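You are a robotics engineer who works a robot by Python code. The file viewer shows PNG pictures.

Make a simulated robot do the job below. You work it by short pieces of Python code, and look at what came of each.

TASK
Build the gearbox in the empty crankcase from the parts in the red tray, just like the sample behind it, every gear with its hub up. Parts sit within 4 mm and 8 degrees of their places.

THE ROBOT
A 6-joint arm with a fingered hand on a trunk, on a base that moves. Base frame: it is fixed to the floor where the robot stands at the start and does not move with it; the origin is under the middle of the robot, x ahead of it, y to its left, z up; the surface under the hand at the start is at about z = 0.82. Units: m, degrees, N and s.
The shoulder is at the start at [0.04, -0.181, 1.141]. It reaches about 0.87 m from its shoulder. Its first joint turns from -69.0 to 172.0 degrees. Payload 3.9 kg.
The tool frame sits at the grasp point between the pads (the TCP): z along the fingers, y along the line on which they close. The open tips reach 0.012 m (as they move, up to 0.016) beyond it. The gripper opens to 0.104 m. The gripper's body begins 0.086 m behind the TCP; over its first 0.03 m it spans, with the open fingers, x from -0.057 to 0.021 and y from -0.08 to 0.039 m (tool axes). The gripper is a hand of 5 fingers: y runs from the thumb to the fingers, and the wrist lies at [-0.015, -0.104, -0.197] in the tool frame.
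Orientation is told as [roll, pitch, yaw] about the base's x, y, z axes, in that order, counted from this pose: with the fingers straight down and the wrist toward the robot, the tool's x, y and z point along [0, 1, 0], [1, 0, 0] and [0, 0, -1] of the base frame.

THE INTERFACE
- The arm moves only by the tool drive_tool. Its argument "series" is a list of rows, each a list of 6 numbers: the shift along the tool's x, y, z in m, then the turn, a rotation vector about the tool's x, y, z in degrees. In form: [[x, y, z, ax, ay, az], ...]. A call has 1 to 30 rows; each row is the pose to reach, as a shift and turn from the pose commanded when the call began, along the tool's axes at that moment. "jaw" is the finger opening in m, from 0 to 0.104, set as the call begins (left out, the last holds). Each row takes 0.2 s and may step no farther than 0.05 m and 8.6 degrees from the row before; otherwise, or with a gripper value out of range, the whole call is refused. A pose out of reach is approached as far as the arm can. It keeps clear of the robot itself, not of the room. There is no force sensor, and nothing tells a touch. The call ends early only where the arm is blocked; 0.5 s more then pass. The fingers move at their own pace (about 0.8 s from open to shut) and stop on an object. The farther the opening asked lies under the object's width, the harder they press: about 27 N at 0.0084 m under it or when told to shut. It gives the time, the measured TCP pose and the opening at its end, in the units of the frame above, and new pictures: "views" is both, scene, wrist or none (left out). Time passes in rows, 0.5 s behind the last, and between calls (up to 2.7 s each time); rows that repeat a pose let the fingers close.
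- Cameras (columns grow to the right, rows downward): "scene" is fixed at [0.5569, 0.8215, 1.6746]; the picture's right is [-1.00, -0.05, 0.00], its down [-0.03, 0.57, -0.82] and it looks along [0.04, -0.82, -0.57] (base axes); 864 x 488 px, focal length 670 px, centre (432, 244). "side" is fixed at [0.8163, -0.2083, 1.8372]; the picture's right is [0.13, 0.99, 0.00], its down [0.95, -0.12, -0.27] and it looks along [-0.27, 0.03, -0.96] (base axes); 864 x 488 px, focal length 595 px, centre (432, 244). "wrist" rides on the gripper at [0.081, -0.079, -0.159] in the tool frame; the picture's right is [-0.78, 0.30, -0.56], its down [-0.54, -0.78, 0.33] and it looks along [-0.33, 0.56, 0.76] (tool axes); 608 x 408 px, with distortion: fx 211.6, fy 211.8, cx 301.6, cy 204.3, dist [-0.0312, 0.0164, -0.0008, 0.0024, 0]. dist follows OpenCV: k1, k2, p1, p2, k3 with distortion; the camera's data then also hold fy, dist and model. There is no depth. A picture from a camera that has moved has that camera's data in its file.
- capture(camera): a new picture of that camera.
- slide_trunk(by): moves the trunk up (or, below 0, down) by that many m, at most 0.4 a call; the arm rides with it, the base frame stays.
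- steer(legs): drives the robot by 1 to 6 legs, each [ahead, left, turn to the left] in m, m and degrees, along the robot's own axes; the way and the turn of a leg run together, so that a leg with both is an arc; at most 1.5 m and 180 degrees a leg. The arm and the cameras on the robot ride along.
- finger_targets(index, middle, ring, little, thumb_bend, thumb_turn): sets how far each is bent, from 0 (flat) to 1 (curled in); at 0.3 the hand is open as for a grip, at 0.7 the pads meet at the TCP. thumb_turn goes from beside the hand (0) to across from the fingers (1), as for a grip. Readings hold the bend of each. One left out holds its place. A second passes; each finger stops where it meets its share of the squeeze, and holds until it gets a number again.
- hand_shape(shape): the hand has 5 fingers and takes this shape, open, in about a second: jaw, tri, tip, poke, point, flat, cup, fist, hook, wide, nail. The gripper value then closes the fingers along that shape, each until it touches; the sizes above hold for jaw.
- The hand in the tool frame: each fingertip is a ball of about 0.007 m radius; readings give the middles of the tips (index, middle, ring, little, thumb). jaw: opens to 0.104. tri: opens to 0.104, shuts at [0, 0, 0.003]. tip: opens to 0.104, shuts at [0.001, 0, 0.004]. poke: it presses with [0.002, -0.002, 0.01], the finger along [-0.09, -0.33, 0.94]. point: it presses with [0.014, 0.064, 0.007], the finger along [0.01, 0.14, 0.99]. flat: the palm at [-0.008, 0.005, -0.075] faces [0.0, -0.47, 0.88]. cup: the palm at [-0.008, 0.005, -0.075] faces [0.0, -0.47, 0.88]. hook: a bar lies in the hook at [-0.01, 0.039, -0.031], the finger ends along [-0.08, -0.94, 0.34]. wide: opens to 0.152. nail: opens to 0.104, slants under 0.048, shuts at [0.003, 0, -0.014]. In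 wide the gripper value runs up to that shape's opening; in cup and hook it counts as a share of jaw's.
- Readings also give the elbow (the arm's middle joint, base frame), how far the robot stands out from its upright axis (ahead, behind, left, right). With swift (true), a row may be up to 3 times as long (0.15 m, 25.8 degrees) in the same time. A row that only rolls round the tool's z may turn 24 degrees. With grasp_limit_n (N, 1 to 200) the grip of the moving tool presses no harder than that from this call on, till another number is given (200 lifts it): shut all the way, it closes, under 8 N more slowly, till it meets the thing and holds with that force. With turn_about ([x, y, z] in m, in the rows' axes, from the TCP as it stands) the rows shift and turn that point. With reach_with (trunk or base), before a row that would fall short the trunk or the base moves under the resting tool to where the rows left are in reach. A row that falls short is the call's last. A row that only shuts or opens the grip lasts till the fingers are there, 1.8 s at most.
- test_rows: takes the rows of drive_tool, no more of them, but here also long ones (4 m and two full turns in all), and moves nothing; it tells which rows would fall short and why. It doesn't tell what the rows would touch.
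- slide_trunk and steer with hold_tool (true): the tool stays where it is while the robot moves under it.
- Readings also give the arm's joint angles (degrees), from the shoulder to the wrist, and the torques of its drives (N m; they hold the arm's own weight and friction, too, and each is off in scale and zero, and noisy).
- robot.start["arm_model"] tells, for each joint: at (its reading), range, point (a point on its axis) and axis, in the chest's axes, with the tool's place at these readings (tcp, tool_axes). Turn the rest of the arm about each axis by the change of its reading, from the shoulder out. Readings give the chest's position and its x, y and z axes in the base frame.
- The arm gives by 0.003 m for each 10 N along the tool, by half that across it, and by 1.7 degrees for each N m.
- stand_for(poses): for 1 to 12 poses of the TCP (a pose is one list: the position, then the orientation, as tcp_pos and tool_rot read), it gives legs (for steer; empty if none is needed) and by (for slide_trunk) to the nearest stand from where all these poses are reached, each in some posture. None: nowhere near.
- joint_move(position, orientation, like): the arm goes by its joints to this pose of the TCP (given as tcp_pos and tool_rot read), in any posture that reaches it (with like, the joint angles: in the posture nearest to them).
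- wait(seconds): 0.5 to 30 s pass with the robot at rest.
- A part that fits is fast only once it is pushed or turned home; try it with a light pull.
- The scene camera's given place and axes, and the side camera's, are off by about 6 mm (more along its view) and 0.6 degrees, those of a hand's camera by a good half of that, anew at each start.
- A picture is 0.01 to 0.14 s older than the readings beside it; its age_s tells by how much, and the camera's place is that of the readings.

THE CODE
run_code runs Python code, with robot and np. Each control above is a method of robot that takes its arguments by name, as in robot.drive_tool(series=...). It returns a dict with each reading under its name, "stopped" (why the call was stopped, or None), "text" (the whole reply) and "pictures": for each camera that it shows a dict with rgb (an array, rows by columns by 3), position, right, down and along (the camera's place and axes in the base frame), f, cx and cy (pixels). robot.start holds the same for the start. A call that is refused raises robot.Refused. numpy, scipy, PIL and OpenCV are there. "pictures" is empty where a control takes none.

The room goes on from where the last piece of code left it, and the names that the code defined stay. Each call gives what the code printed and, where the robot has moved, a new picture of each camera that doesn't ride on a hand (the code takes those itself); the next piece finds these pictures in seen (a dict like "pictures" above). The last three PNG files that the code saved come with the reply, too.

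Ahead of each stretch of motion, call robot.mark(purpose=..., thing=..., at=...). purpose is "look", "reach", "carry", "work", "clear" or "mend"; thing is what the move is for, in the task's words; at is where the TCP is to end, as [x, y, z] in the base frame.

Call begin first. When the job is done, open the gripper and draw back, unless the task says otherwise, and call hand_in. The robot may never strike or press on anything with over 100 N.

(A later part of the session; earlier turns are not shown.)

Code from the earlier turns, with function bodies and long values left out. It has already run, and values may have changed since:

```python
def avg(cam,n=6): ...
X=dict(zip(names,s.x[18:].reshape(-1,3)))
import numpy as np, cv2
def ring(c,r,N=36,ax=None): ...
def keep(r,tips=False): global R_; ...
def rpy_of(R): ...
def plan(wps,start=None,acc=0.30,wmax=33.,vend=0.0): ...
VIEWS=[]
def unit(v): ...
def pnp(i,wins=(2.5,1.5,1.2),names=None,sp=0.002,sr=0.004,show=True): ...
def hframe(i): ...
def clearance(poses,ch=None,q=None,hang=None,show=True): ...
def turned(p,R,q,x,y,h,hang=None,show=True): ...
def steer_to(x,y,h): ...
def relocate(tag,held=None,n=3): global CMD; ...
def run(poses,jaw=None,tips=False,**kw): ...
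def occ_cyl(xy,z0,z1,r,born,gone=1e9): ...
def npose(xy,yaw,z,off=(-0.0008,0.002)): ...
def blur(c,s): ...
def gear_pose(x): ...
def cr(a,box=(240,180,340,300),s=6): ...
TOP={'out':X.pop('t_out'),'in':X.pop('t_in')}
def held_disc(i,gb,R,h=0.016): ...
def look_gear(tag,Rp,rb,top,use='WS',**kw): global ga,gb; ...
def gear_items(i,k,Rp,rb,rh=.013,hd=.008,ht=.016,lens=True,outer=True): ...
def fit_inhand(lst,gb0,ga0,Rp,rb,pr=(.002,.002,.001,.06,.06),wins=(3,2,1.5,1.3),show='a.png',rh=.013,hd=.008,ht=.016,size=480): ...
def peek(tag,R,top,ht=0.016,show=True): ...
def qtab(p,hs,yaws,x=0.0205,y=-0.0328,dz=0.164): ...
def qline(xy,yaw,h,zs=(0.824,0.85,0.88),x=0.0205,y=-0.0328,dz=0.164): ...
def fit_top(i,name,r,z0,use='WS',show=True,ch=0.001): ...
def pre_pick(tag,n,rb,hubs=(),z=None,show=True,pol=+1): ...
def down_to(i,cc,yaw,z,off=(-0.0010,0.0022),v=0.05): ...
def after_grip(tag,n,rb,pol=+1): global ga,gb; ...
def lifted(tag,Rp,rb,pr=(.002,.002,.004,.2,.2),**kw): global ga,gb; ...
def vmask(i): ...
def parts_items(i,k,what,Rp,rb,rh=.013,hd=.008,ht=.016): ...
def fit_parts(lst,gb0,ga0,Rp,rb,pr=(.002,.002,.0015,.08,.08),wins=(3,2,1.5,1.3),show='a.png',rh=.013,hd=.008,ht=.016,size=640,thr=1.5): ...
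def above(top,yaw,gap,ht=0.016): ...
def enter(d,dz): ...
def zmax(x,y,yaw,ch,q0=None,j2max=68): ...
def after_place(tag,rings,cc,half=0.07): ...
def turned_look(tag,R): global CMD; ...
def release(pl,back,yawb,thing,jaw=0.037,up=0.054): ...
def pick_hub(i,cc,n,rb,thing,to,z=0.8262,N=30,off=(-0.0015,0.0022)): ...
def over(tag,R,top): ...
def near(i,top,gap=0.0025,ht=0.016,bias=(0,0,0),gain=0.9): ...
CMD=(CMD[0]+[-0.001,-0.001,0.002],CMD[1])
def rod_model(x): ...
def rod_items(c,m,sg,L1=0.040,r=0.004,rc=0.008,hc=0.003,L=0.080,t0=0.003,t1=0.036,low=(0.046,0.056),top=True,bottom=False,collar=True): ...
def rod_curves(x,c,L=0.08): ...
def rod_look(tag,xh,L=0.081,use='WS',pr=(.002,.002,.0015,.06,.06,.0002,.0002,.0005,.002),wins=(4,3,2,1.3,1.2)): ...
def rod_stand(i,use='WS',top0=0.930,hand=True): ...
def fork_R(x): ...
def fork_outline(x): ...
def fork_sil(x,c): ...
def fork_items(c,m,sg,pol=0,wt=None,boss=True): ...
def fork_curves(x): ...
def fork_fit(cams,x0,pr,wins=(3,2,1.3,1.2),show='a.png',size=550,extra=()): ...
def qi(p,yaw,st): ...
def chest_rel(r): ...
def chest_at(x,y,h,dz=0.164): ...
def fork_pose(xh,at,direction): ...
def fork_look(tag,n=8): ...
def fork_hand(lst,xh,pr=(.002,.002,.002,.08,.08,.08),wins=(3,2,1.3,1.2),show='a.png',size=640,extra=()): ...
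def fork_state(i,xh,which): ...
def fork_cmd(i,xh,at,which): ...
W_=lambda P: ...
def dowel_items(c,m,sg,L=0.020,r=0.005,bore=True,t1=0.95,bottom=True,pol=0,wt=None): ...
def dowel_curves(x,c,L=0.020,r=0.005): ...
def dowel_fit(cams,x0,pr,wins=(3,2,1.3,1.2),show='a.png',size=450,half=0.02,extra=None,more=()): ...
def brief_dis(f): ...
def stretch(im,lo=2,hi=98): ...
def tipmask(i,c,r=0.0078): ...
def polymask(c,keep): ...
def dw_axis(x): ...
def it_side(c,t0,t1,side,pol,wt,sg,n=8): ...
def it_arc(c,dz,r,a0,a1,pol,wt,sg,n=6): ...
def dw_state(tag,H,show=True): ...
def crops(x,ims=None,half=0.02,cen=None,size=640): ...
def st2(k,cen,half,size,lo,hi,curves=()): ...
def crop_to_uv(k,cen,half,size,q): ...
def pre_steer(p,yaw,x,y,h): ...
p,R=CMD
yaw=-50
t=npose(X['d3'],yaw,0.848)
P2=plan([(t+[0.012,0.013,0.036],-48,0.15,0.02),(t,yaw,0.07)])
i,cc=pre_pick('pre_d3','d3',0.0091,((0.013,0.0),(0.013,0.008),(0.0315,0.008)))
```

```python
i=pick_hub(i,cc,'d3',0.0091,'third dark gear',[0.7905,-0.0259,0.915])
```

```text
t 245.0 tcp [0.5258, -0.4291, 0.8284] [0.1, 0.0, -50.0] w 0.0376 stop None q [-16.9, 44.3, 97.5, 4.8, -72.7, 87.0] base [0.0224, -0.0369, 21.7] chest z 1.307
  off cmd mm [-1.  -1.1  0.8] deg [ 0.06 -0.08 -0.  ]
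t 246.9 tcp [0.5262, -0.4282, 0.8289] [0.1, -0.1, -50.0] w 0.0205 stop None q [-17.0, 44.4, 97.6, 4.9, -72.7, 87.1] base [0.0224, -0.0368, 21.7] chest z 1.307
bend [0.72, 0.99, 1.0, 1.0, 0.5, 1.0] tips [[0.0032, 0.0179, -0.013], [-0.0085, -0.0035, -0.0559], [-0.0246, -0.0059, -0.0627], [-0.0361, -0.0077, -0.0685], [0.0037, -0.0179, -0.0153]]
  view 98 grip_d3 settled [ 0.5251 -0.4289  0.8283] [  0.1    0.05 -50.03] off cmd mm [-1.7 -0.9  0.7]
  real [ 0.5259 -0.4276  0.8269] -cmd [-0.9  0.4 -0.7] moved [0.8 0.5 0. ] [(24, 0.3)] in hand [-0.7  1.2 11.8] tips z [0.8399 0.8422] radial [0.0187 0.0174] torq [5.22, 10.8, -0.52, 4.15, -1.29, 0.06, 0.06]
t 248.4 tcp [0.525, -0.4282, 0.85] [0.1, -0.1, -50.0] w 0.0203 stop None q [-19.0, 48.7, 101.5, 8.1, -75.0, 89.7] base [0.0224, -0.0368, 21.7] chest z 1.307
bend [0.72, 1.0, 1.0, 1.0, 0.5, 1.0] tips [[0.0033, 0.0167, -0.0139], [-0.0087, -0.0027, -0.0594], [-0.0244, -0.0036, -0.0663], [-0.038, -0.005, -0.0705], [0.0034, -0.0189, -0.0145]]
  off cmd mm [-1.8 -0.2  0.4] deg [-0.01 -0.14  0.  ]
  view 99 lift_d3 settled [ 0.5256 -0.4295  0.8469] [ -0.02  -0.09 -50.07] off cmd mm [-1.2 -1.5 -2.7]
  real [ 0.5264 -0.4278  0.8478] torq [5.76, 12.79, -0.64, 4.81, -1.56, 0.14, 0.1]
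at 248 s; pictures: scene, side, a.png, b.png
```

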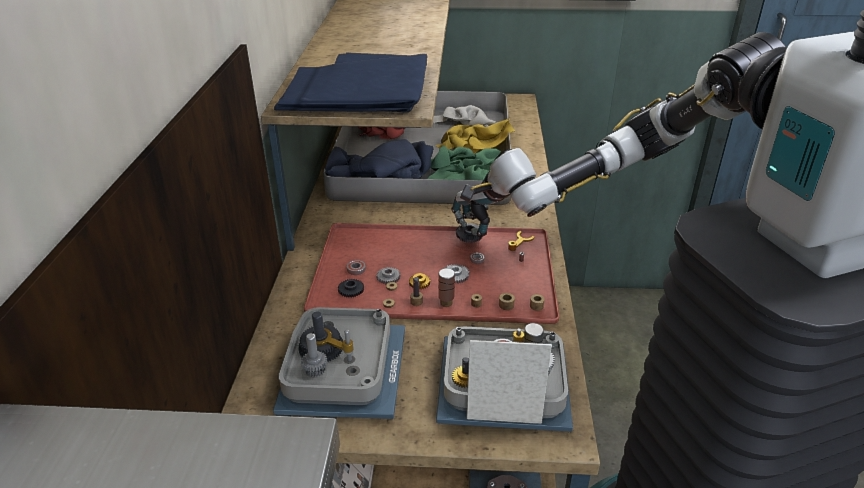

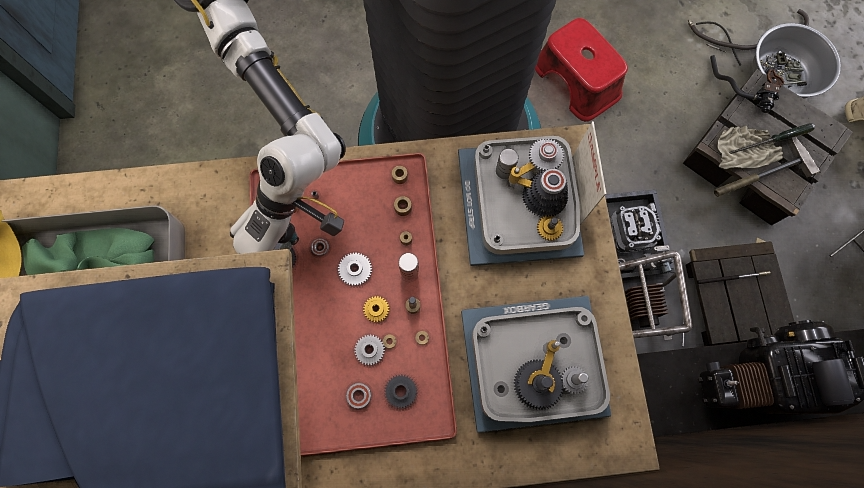

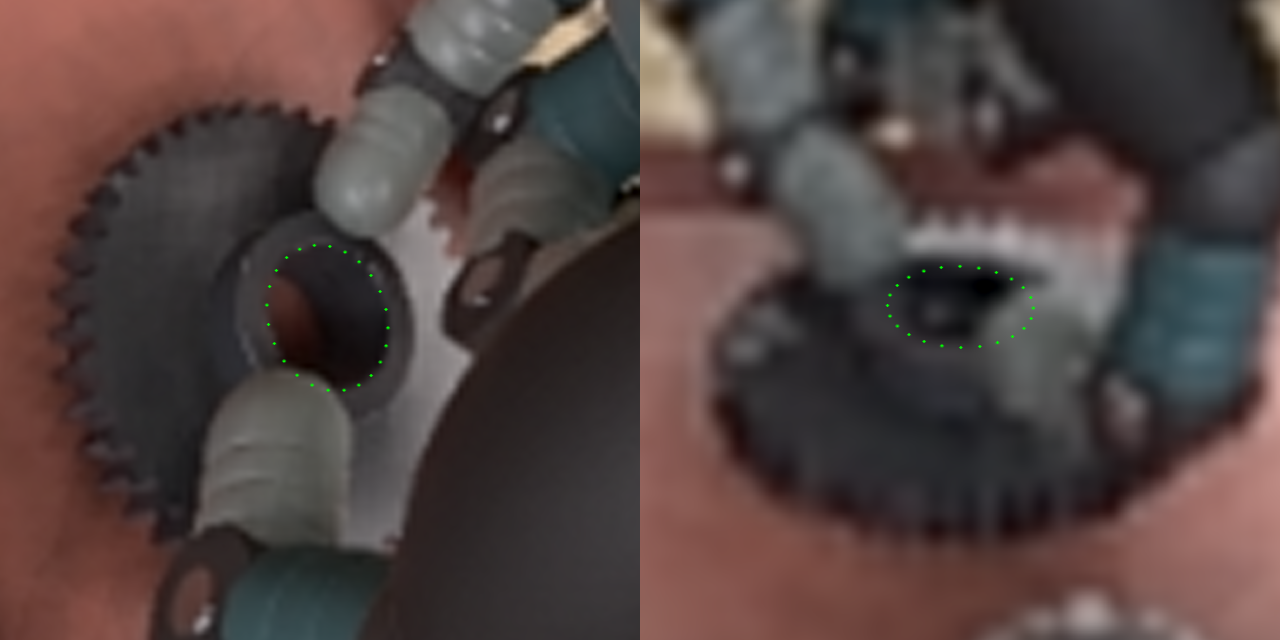

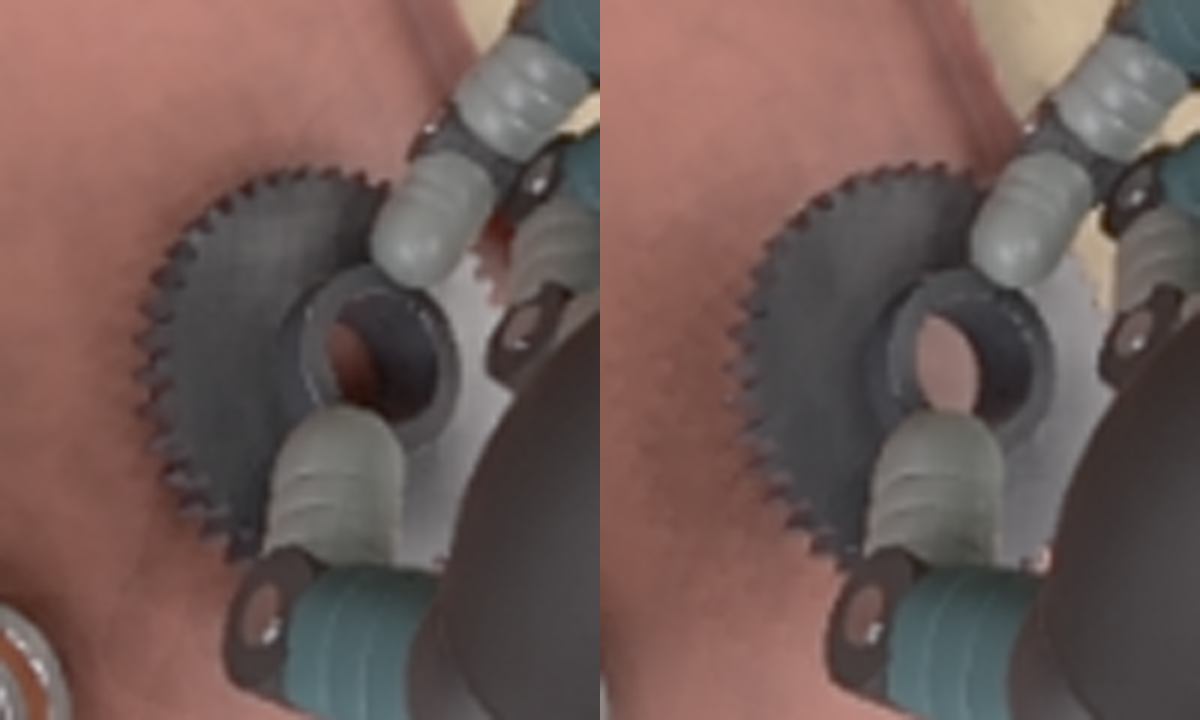

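```python
lift_i=i
r_=fit_parts([(i,'W','olhf'),(i,'S','ob')],np.array([-0.0012,0.0017,0.0105]),np.array([0,0,1.0]),0.030,0.0091)
print(r_)
gb,ga=r_[0],r_[1]
# pre-turn pose such that after the turn the gear is beside and above the output shaft
for after,ya in (([0.765,-0.05,0.976],0),([0.75,-0.02,0.976],2)):
    pp,yw=pre_steer(after,ya,0.0205,-0.0328,38.5); print(pp,yw)
    p,R=CMD
    P=plan([(np.array([0.545,-0.40,0.885]),-46,0.1,0.025),(np.array([0.64,-0.29,0.945]),-30,0.15,0.04),(pp,yw,0.15)],acc=0.2)
    q=clearance(P,hang=(0.0,0.033))
    a,b,ch=turned(P[-1][0],P[-1][1],q,0.0205,-0.0328,38.5)
    t,Rt_=above(TOP['out'],2,0.008); print(t)
    clearance(plan([(t,Rt_,0.08)],start=(a,b)),ch=ch,q=q)
```

```text
in hand mm [-2.22  2.76 13.12] tilt [-5.6   1.36] dR [-0.37  0.08  0.41] sd [0.35 0.31 0.58] [0.72 0.73] [(6, 0.48), (14, 0.56), (4, 0.13), (6, 0.14), (7, 0.07), (10, 0.06), (9, 0.45), (30, 0.21), (18, 0.63)]
(array([-0.0022,  0.0028,  0.0131]), array([-0.0973,  0.0236,  0.995 ]))
[ 0.7302 -0.2685  0.976 ] -16.8
rows 14 err 0.0 qmin [-18.  25.  75.   0. -87.  30.] qmax [ 34.  48. 105.   9. -76.  88.] qend [ 34.  25.  75.   3. -78.  30.] near {'shelf': (0.03, 12, 10)}
turn -> [ 0.765 -0.05   0.976] [-0.  0.  0.] near {'shelf': (0.03, 0.0, 10)}
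[ 0.7915 -0.0283  0.9524]
rows 4 err 0.0 qmin [ 36.  22.  55.   3. -78.  25.] qmax [ 45.  24.  72.   4. -73.  29.] qend [ 45.  22.  55.   4. -73.  25.] near {}
[ 0.7245 -0.2354  0.976 ] -14.8
rows 14 err 0.0 qmin [-18.  21.  77.  -1. -87.  30.] qmax [ 34.  48. 105.   9. -76.  88.] qend [ 34.  21.  77.   0. -80.  30.] near {}
turn -> [ 0.75  -0.02   0.976] [-0.  0.  2.] near {}
[ 0.7915 -0.0283  0.9524]
rows 5 err 0.0 qmin [ 35.  21.  55.   1. -79.  25.] qmax [ 45.  22.  75.   4. -73.  29.] qend [ 45.  22.  55.   4. -73.  25.] near {}
at 248 s; pictures: a.png
```

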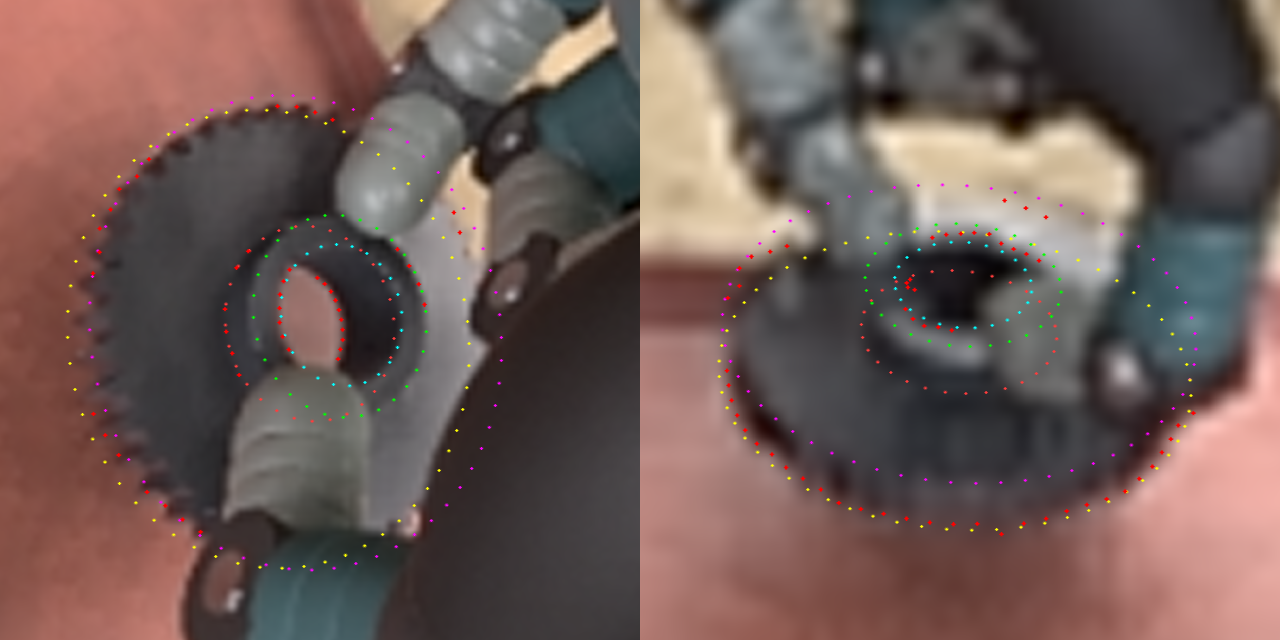

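```python
gb=np.array([-0.0018,0.0024,0.0115]); ga=unit(np.array([-0.05,0.01,1]))
pp,yw=pre_steer([0.755,-0.022,0.972],2,0.0205,-0.0328,38.5)
P=plan([(np.array([0.545,-0.40,0.885]),-46,0.1,0.025),(np.array([0.635,-0.28,0.945]),-30,0.15,0.04),(pp,yw,0.15)],acc=0.2)
q=clearance(P,hang=(0.0,0.033))
run(P,tips=True)
steer_to(0.0205,-0.0328,38.5)
i=turned_look('turned_d3',0.0315)
print(hframe(i)[0])
```

```text
rows 14 err 0.0 qmin [-18.  21.  75.  -2. -88.  29.] qmax [ 35.  48. 105.   9. -76.  88.] qend [ 35.  21.  75.   0. -78.  29.] near {}
t 252.3 tcp [0.7272, -0.2418, 0.9726] [0.0, 0.0, -14.9] w 0.0169 stop None q [33.7, 22.0, 77.6, 0.9, -79.5, 29.6] base [0.0224, -0.0368, 21.7] chest z 1.309
bend [0.72, 1.0, 1.0, 1.0, 0.5, 1.0] tips [[0.0038, 0.0172, -0.0125], [-0.0087, -0.0027, -0.0594], [-0.0244, -0.0036, -0.0663], [-0.038, -0.005, -0.0705], [0.0021, -0.0186, -0.0142]]
  off cmd mm [-1.5 -3.   0.6] deg [-0.  -0.  -0.1]
t 253.9 tcp [0.7534, -0.0298, 0.9736] [0.0, 0.0, 1.6] w 0.0167 stop None q [33.7, 22.1, 77.6, 1.0, -79.5, 29.6] base [0.0216, -0.0326, 38.0] chest z 1.3085
  view 100 turned_d3 settled [ 0.7546 -0.0276  0.9726] [-0.03  0.04  1.79] off cmd mm [ 1.2  2.2 -1. ]
  pnp 100 mm [-1.2  -1.15  0.3 ] deg [ 0.1   0.07 -0.08] sd [0.22 0.18 0.43] {'h_drum': (32, 0.1), 'h_dB': (32, 0.15), 'd4': (32, 0.08), 'ringA': (32, 0.1), 'ringB': (32, 0.09), 'bL': (32, 0.14), 's3b': (32, 0.15)}
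[[0.0033, 0.0157, -0.0116], [-0.0087, -0.0027, -0.0594], [-0.0244, -0.0036, -0.0663], [-0.038, -0.005, -0.0705], [0.0041, -0.0185, -0.0146]]
[ 0.7534 -0.0288  0.9729]
at 254 s; pictures: scene, side, b.png
```

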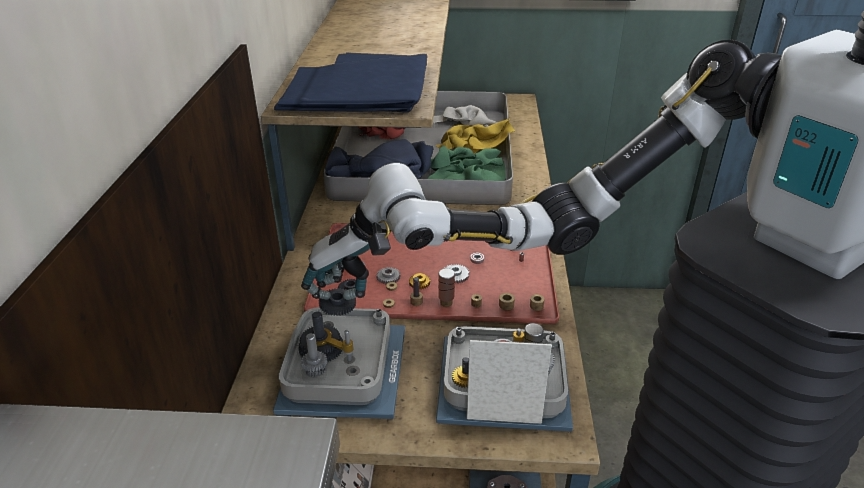

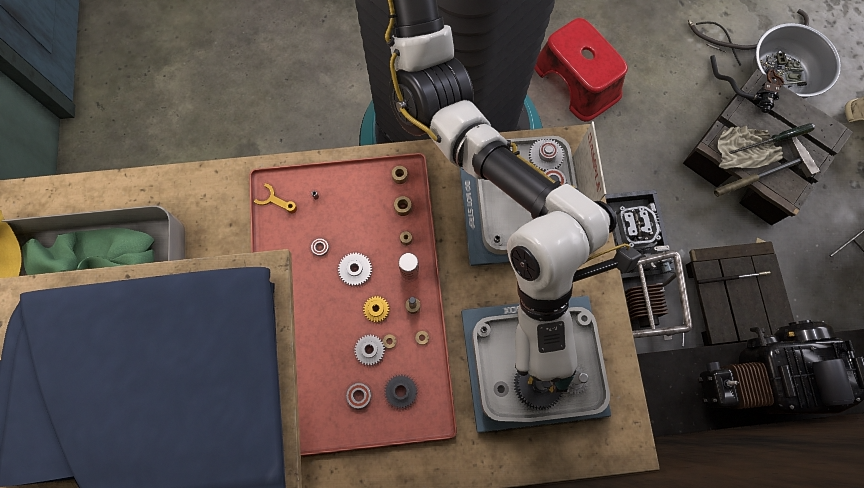

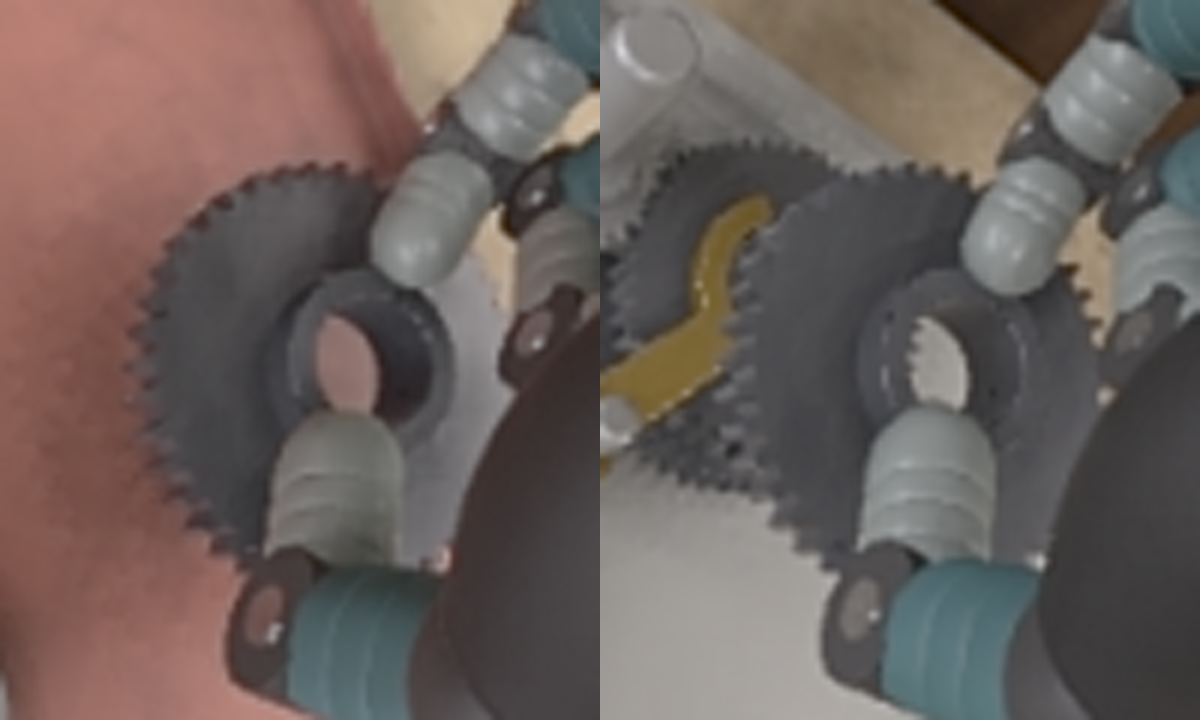

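```python
gb,ga=fit_parts([(i,'W','olhf'),(i,'S','ob')],np.array([-0.0018,0.0028,0.010]),ga,0.030,0.0091,show='b.png')
t,Rt_=above(TOP['out'],2,0.008); print(t,rpy_of(Rt_))
P=plan([(t+[-0.003,0,0.012],Rt_,0.08,0.008),(t,Rt_,0.04)],acc=0.2)
clearance(P)
run(P)
i=peek('over_d3',0.0315,TOP['out'],show=False); VIEWS[i]['S']=avg('scene',10)
gb,ga=fit_parts([(i,'W','olhf'),(i,'S','ob')],gb,ga,0.030,0.0091)
```

```text
in hand mm [-1.02  2.33  9.32] tilt [-5.14  1.42] dR [ 0.01 -0.04  0.06] sd [0.19 0.25 0.34] [0.7  0.73] [(7, 0.5), (13, 0.78), (4, 0.52), (8, 0.17), (6, 0.39), (9, 0.08), (11, 0.38), (28, 0.33), (23, 0.13)]
[ 0.7907 -0.028   0.9563] [1.4235 5.1288 2.0638]
rows 5 err 0.0 qmin [ 35.  22.  56.   2. -79.  25.] qmax [ 45.  23.  74.   4. -73.  29.] qend [ 45.  22.  56.   4. -73.  25.] near {}
t 255.6 tcp [0.7887, -0.0283, 0.9565] [1.3, 5.0, 1.7] w 0.0167 stop None q [44.1, 22.2, 58.3, 4.0, -73.9, 25.3] base [0.0216, -0.0326, 38.0] chest z 1.3079
  off cmd mm [-2.  -0.3  0.2] deg [-0.12 -0.13 -0.35]
  view 101 over_d3 settled [ 0.791  -0.028   0.9551] [1.19 5.12 1.83] off cmd mm [ 0.2 -0.  -1.2]
  real [ 0.7902 -0.028   0.9551] -cmd mm [-0.6 -0.  -1.2] bottom-top mm [-0.57 -0.05  6.84] axis [-0.   0.2] torq [19.96, 6.06, -0.59, 7.93, -1.21, 0.83, 0.05]
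  in hand mm [-1.48  2.5   9.99] tilt [-5.36  0.68] dR [ 0.14  0.02 -0.09] sd [0.22 0.25 0.37] [0.73 0.7 ] [(9, 0.73), (15, 0.58), (3, 0.29), (8, 0.22), (7, 0.21), (9, 0.11), (12, 0.28), (29, 0.41), (18, 0.42)]
at 256 s; pictures: scene, side, b.png, a.png
```

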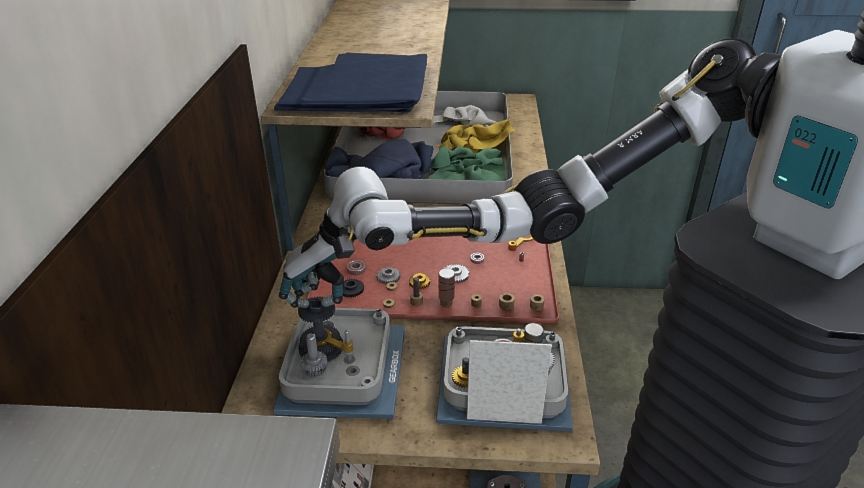

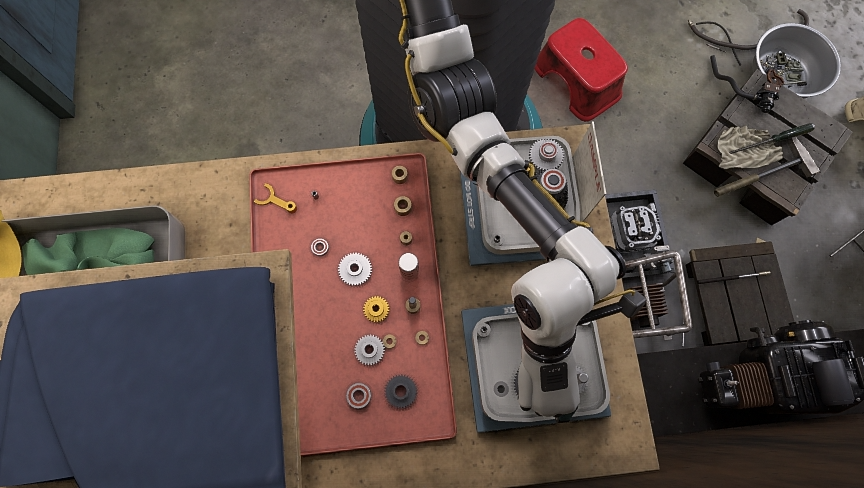

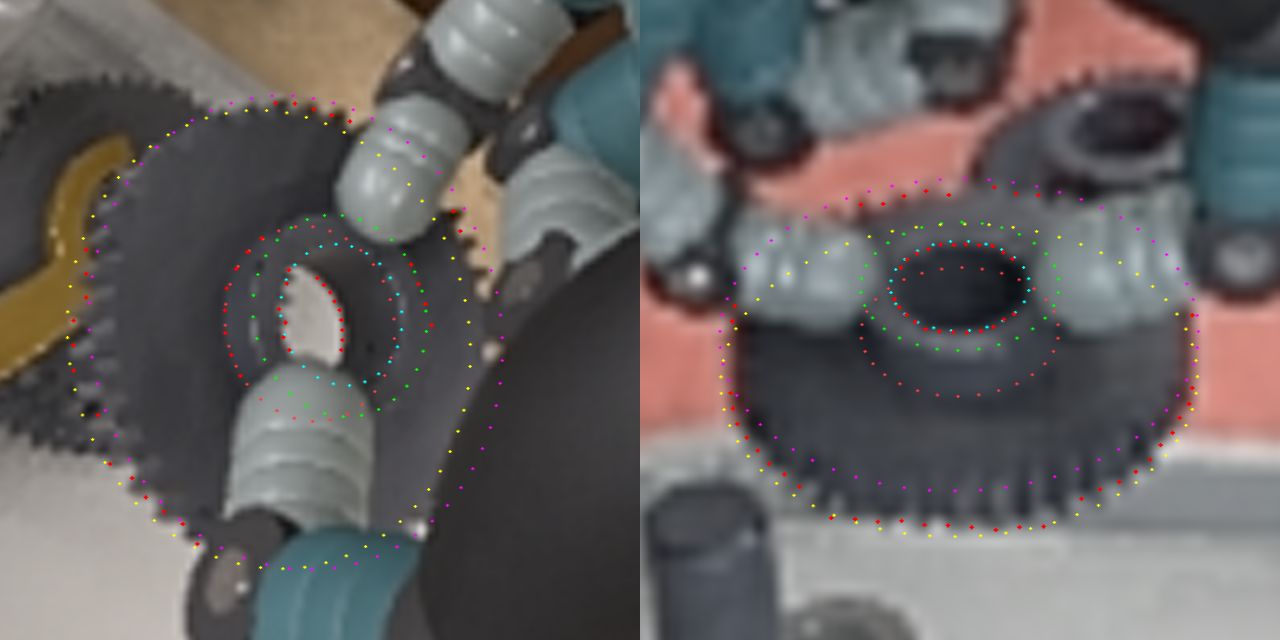

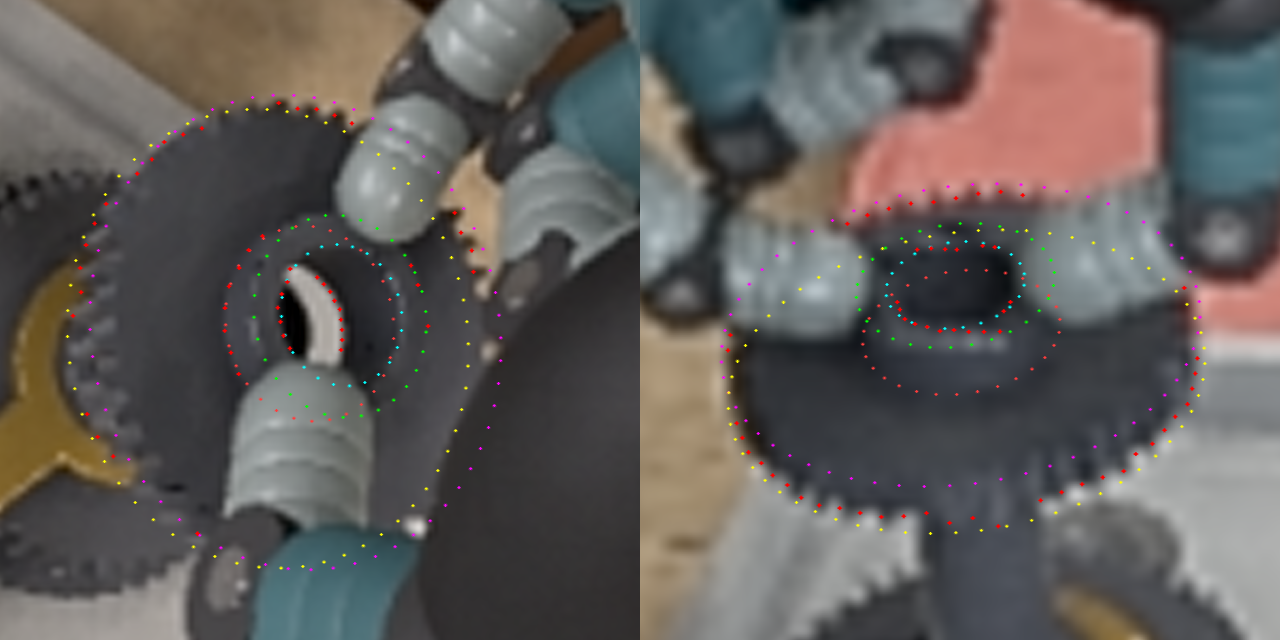

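```python
gb=np.array([-0.00125,0.0024,0.00965]); ga=unit(np.array([np.radians(-5.2),np.radians(1.0),1]))
near(i,TOP['out'])
i=peek('near_d3',0.0315,TOP['out'])
```

```text
t 256.3 tcp [0.7914, -0.0271, 0.954] [1.3, 5.0, 1.7] w 0.0167 stop None q [44.3, 22.0, 57.3, 3.7, -73.1, 25.3] base [0.0216, -0.0326, 38.0] chest z 1.3079
  off cmd mm [-0.1  1.   2.4] deg [ 0.1  -0.18 -0.35]
  view 102 near_d3 settled [ 0.791  -0.0263  0.9511] [1.3  5.13 1.82] off cmd mm [-0.5  1.8 -0.5]
  real [ 0.7913 -0.0269  0.9516] -cmd mm [-0.2  1.2  0. ] bottom-top mm [0.34 1.28 3.68] axis [-0.1 -0.2] torq [20.22, 6.27, -0.73, 8.33, -1.19, 0.73, 0.09]
at 256 s; pictures: scene, side, b.png
```

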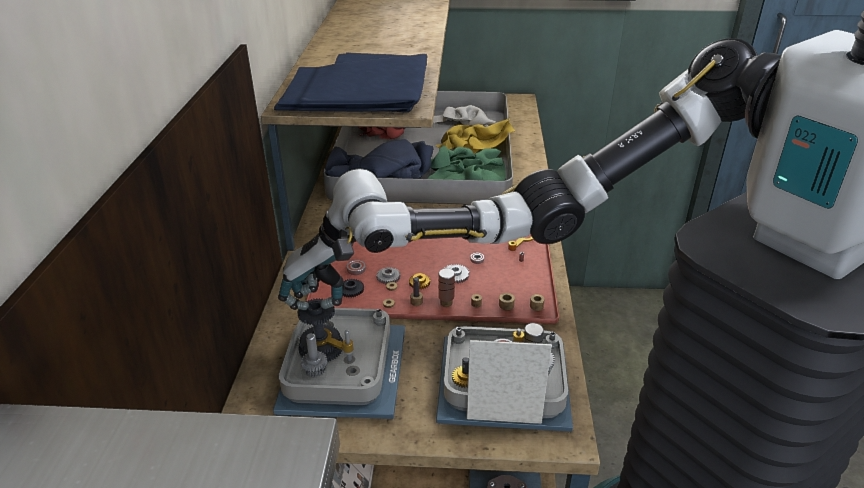

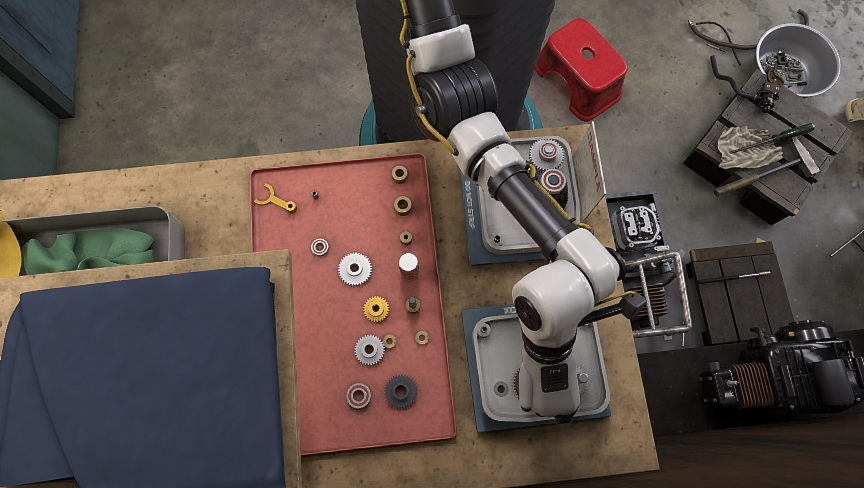

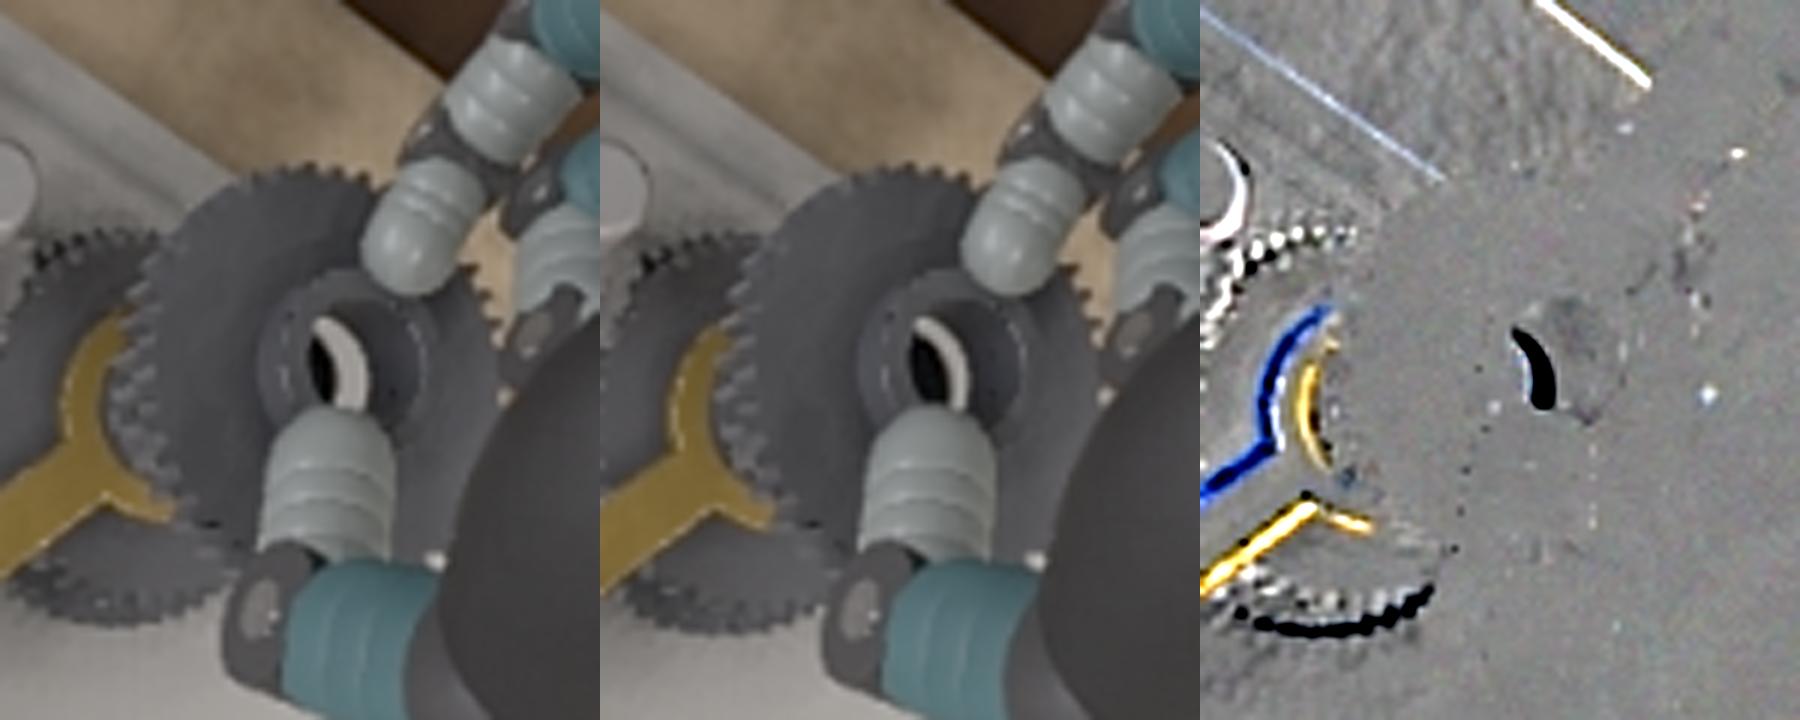

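```python
enter((-0.0003,-0.0012),0.011)
i=peek('on_d3',0.0315,TOP['out'])
```

```text
t 257.4 tcp [0.7931, -0.029, 0.9416] [1.3, 5.0, 1.7] w 0.0164 stop None q [44.2, 21.9, 55.5, 3.7, -71.2, 25.3] base [0.0216, -0.0326, 38.0] chest z 1.3079
  off cmd mm [1.9 0.3 1. ] deg [ 0.1  -0.18 -0.35]
  view 103 on_d3 settled [ 0.7924 -0.0281  0.9398] [1.32 5.14 1.77] off cmd mm [ 1.2  1.2 -0.8]
  real [ 0.7924 -0.0283  0.9407] -cmd mm [1.2 1.  0.1] bottom-top mm [ 1.46 -0.18 -7.21] axis [-0.1 -0.3] torq [19.92, 6.29, -0.55, 7.76, -1.34, 0.89, 0.06]
at 257 s; pictures: scene, side, b.png
```

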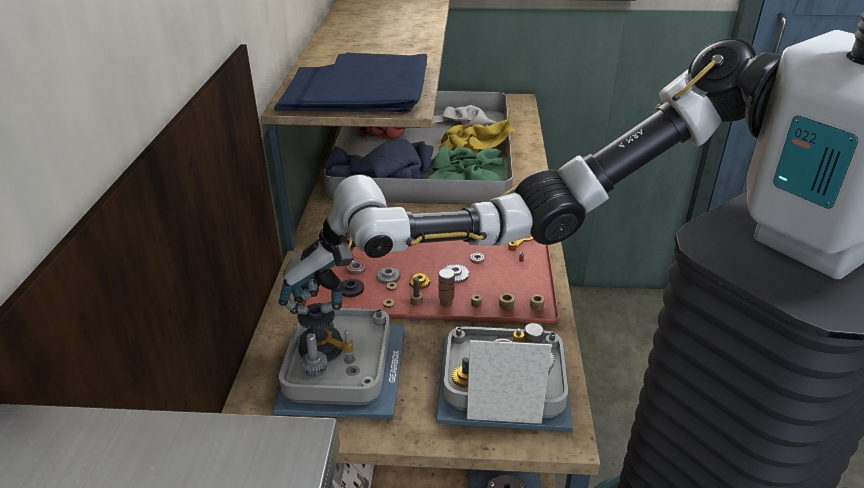

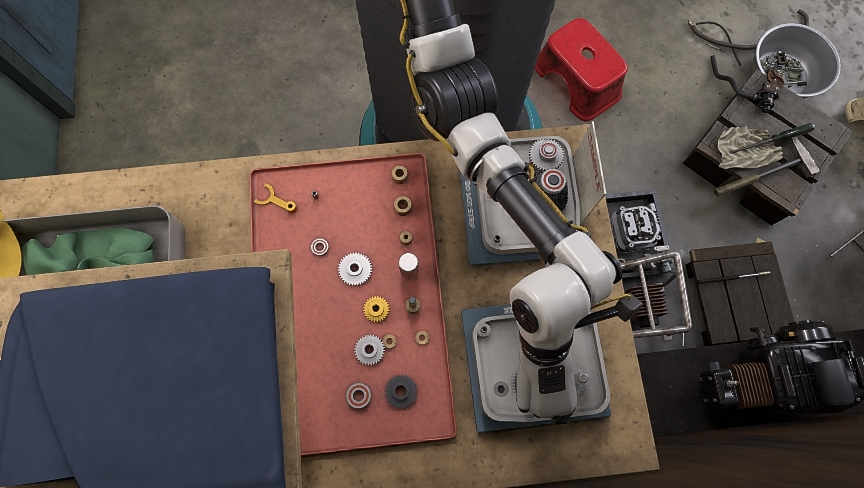

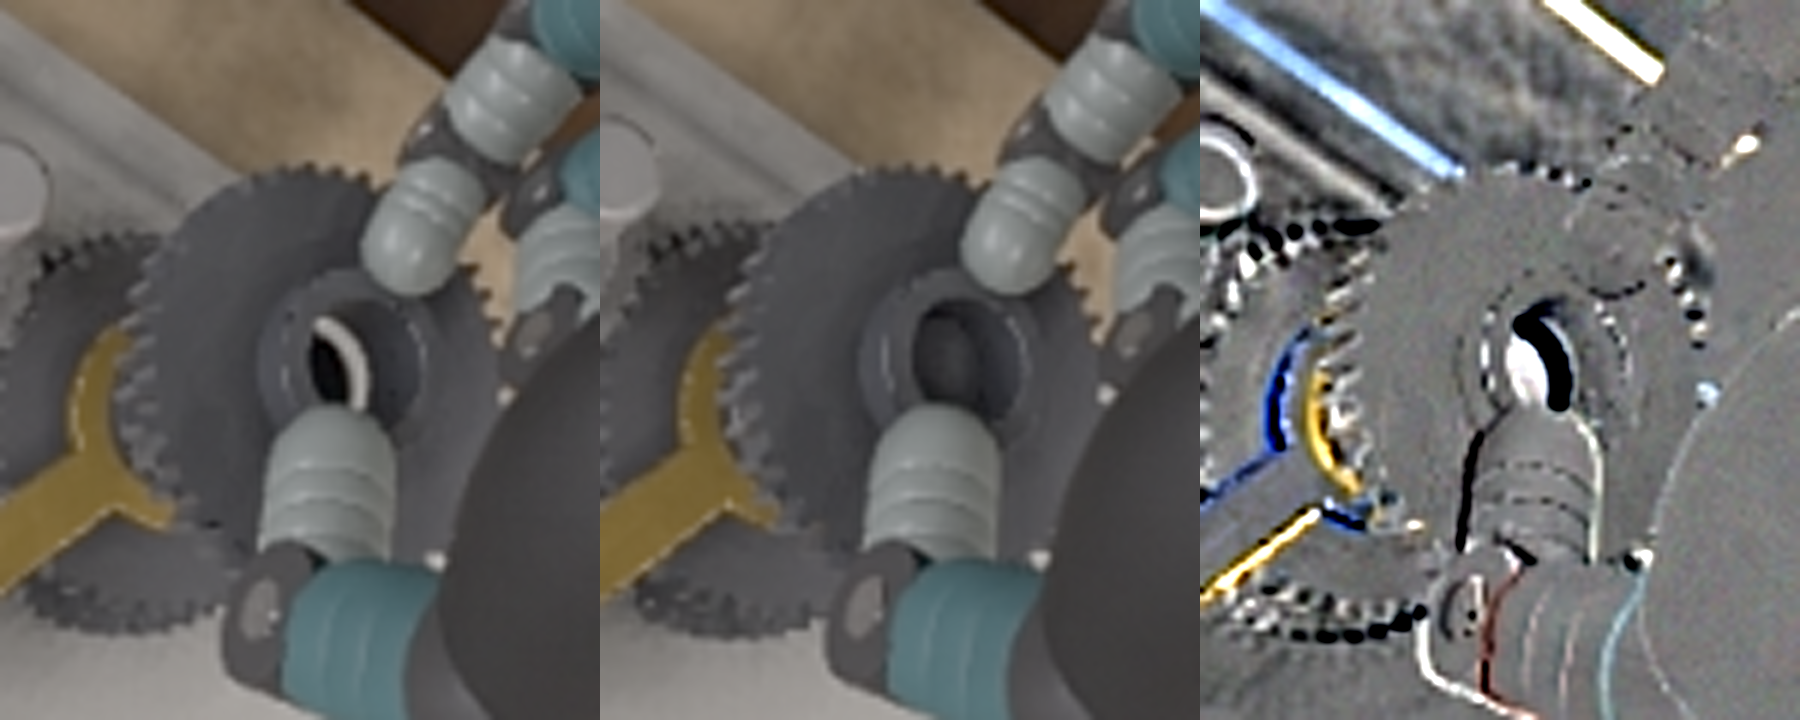

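```python
p,R=CMD
pl=np.array([p[0]-0.0012,p[1],0.915])
release(pl,np.array([0.765,-0.075,0.972]),-5,'third dark gear')
o=TOP['out']; zc=0.9133
occ_cyl(o[:2],0.897,0.914,0.032,len(VIEWS))
i=after_place('after_d3',[ring([o[0],o[1],zc],0.013),ring([o[0],o[1],zc-0.008],0.0315,50),ring(o,0.009)],np.array([o[0]-0.01,o[1]+0.015,0.905]))
```

```text
t 258.5 tcp [0.7901, -0.0294, 0.9155] [1.3, 5.0, 1.7] w 0.0163 stop None q [43.1, 21.3, 52.7, 3.3, -67.3, 25.8] base [0.0217, -0.0326, 38.0] chest z 1.3079
  off cmd mm [ 0.1 -0.1  0.5] deg [ 0.1  -0.18 -0.35]
t 261.4 tcp [0.7628, -0.073, 0.9729] [0.0, -0.2, -4.9] w 0.0373 stop None q [32.0, 26.6, 77.3, 2.1, -79.7, 35.2] base [0.0216, -0.0326, 38.0] chest z 1.3078
bend [0.66, 0.93, 0.95, 0.96, 0.45, 1.0] tips [[0.0006, 0.0254, -0.0138], [-0.0085, -0.003, -0.0475], [-0.0257, -0.0063, -0.0545], [-0.0358, -0.0094, -0.0622], [0.0019, -0.0264, -0.0149]]
  off cmd mm [-2.2  2.   0.9] deg [-0.02 -0.2   0.1 ]
  view 104 after_d3 settled [ 0.7648 -0.0723  0.9716] [-0.09 -0.02 -5.04] off cmd mm [-0.2  2.7 -0.4]
  pnp 104 mm [-1.34 -0.19 -0.43] deg [0.05 0.02 0.01] sd [0.21 0.15 0.21] {'h_kick': (28, 0.09), 'h_drum': (32, 0.11), 'h_dB': (32, 0.16), 'ringA': (32, 0.05), 'ringB': (32, 0.08), 'bL': (31, 0.13), 's3b': (32, 0.18)}
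at 261 s; pictures: scene, side, a.png
```

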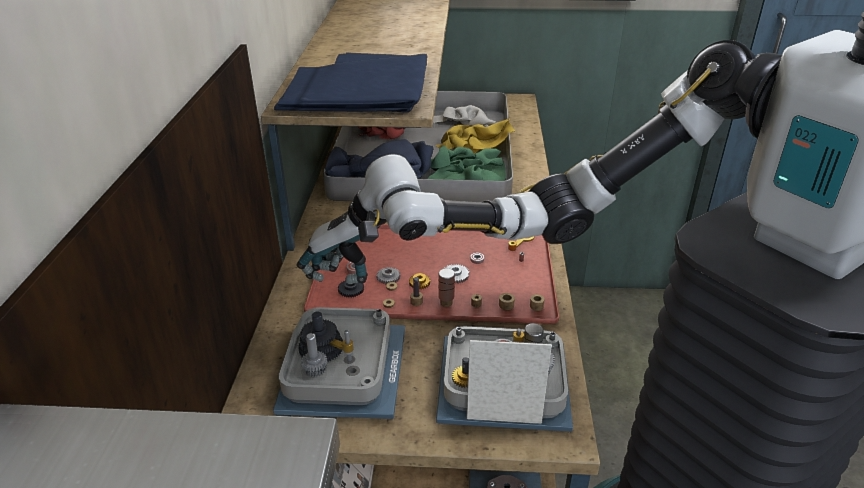

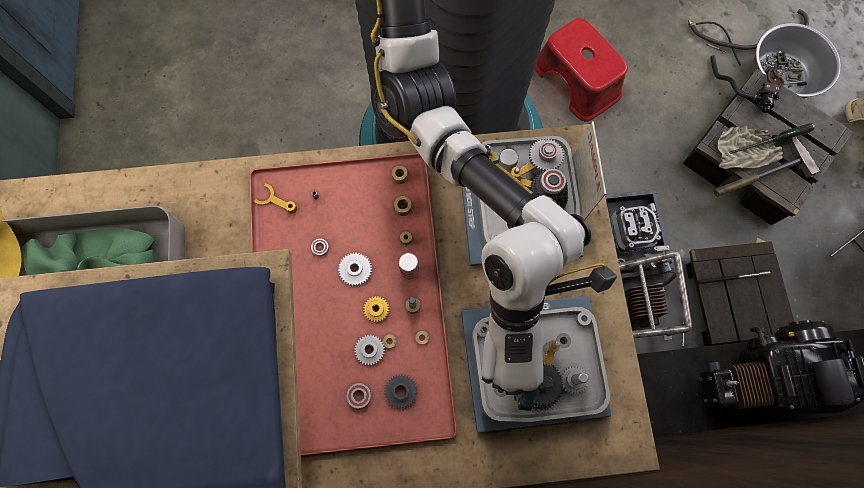

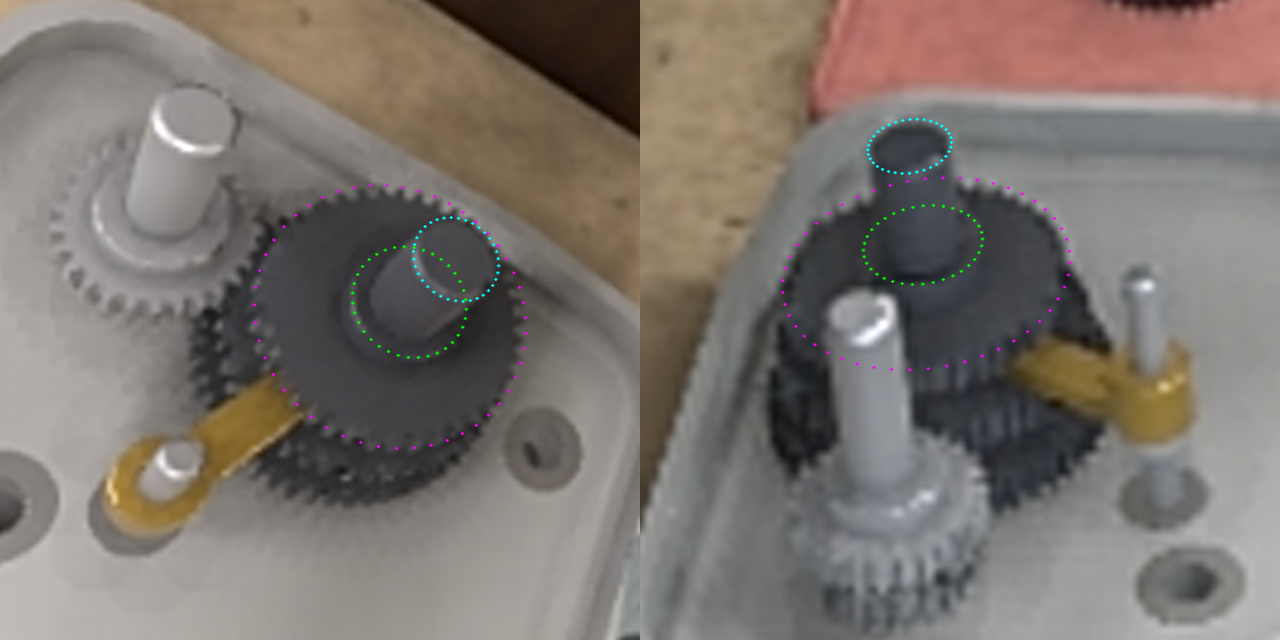

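```python
print(X['ringA'],X['ringB'],X['s3b'])
for yaw in (-10,-20,-30):
    t=npose(X['s3b'],yaw,0.848)
    P=plan([(np.array([0.735,-0.19,0.95]),yaw*0.7,0.2,0.04),(t+[0,0.005,0.03],yaw,0.15,0.015),(t,yaw,0.07)])
    clearance(P+[(t-[0,0,0.022],P[-1][1])])
```

```text
[ 0.6885 -0.2537  0.8288] [ 0.6895 -0.1987  0.8288] [ 0.6984 -0.2881  0.8387]
rows 13 err 0.0 qmin [-13.  28.  77.   4. -79.  35.] qmax [ 31.  59.  90.  26. -49.  61.] qend [ -8.  50.  79.  21. -49.  55.] near {'shelf': (0.031, 8, 10), 'table': (0.016, 12, 3)}
rows 13 err 0.0 qmin [ -9.  28.  77.   3. -80.  36.] qmax [ 31.  54.  89.  20. -55.  68.] qend [ -5.  47.  78.  15. -55.  64.] near {'table': (0.016, 12, 3)}
rows 13 err 0.0 qmin [ -4.  28.  77.   3. -81.  36.] qmax [ 31.  50.  88.  15. -62.  74.] qend [ -2.  44.  77.   9. -62.  71.] near {'table': (0.016, 12, 3)}
at 261 s; pictures: none, as the robot has not moved
```

```python
yaw=-22
robot.mark(purpose='reach',thing='third bright gear',at=[0.6984,-0.2881,0.826])
t=npose(X['s3b'],yaw,0.848)
P=plan([(np.array([0.735,-0.19,0.945]),yaw*0.7,0.2,0.04),(t+[0,0.004,0.03],yaw,0.15,0.015),(t,yaw,0.07)])
run(P)
i,cc=pre_pick('pre_s3','s3b',0.0076,((0.013,0.0),(0.013,0.008),(0.0255,0.008)))
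```

```text
t 264.6 tcp [0.6983, -0.2893, 0.8485] [-0.1, 0.0, -21.8] w 0.0373 stop None q [-6.4, 49.7, 83.1, 15.8, -60.3, 67.3] base [0.0216, -0.0326, 38.0] chest z 1.307
  off cmd mm [-0.   0.9  0.5] deg [-0.09  0.04  0.2 ]
  view 105 pre_s3 settled [ 0.6985 -0.2885  0.8491] [ -0.12   0.07 -21.84] off cmd mm [0.1 1.7 1.1]
  pnp 105 mm [ 0.46 -0.37 -1.05] deg [ 0.02 -0.1  -0.03] sd [0.07 0.08 0.15] {'d4': (24, 0.17), 'gold': (32, 0.36), 'ringA': (32, 0.37), 'ringB': (32, 0.34), 'bL': (23, 0.74), 's3b': (25, 0.21)}
  real [ 0.6989 -0.2888  0.848 ] -cmd [0.6 1.4 0. ] part [ 0.6984 -0.288   0.8387] vs X mm [0.07 0.09 0.  ] r 0.0077 [(40, 0.13)] in hand [-0.8  0.6 -9.3]
at 265 s; pictures: scene, side, a.png
```

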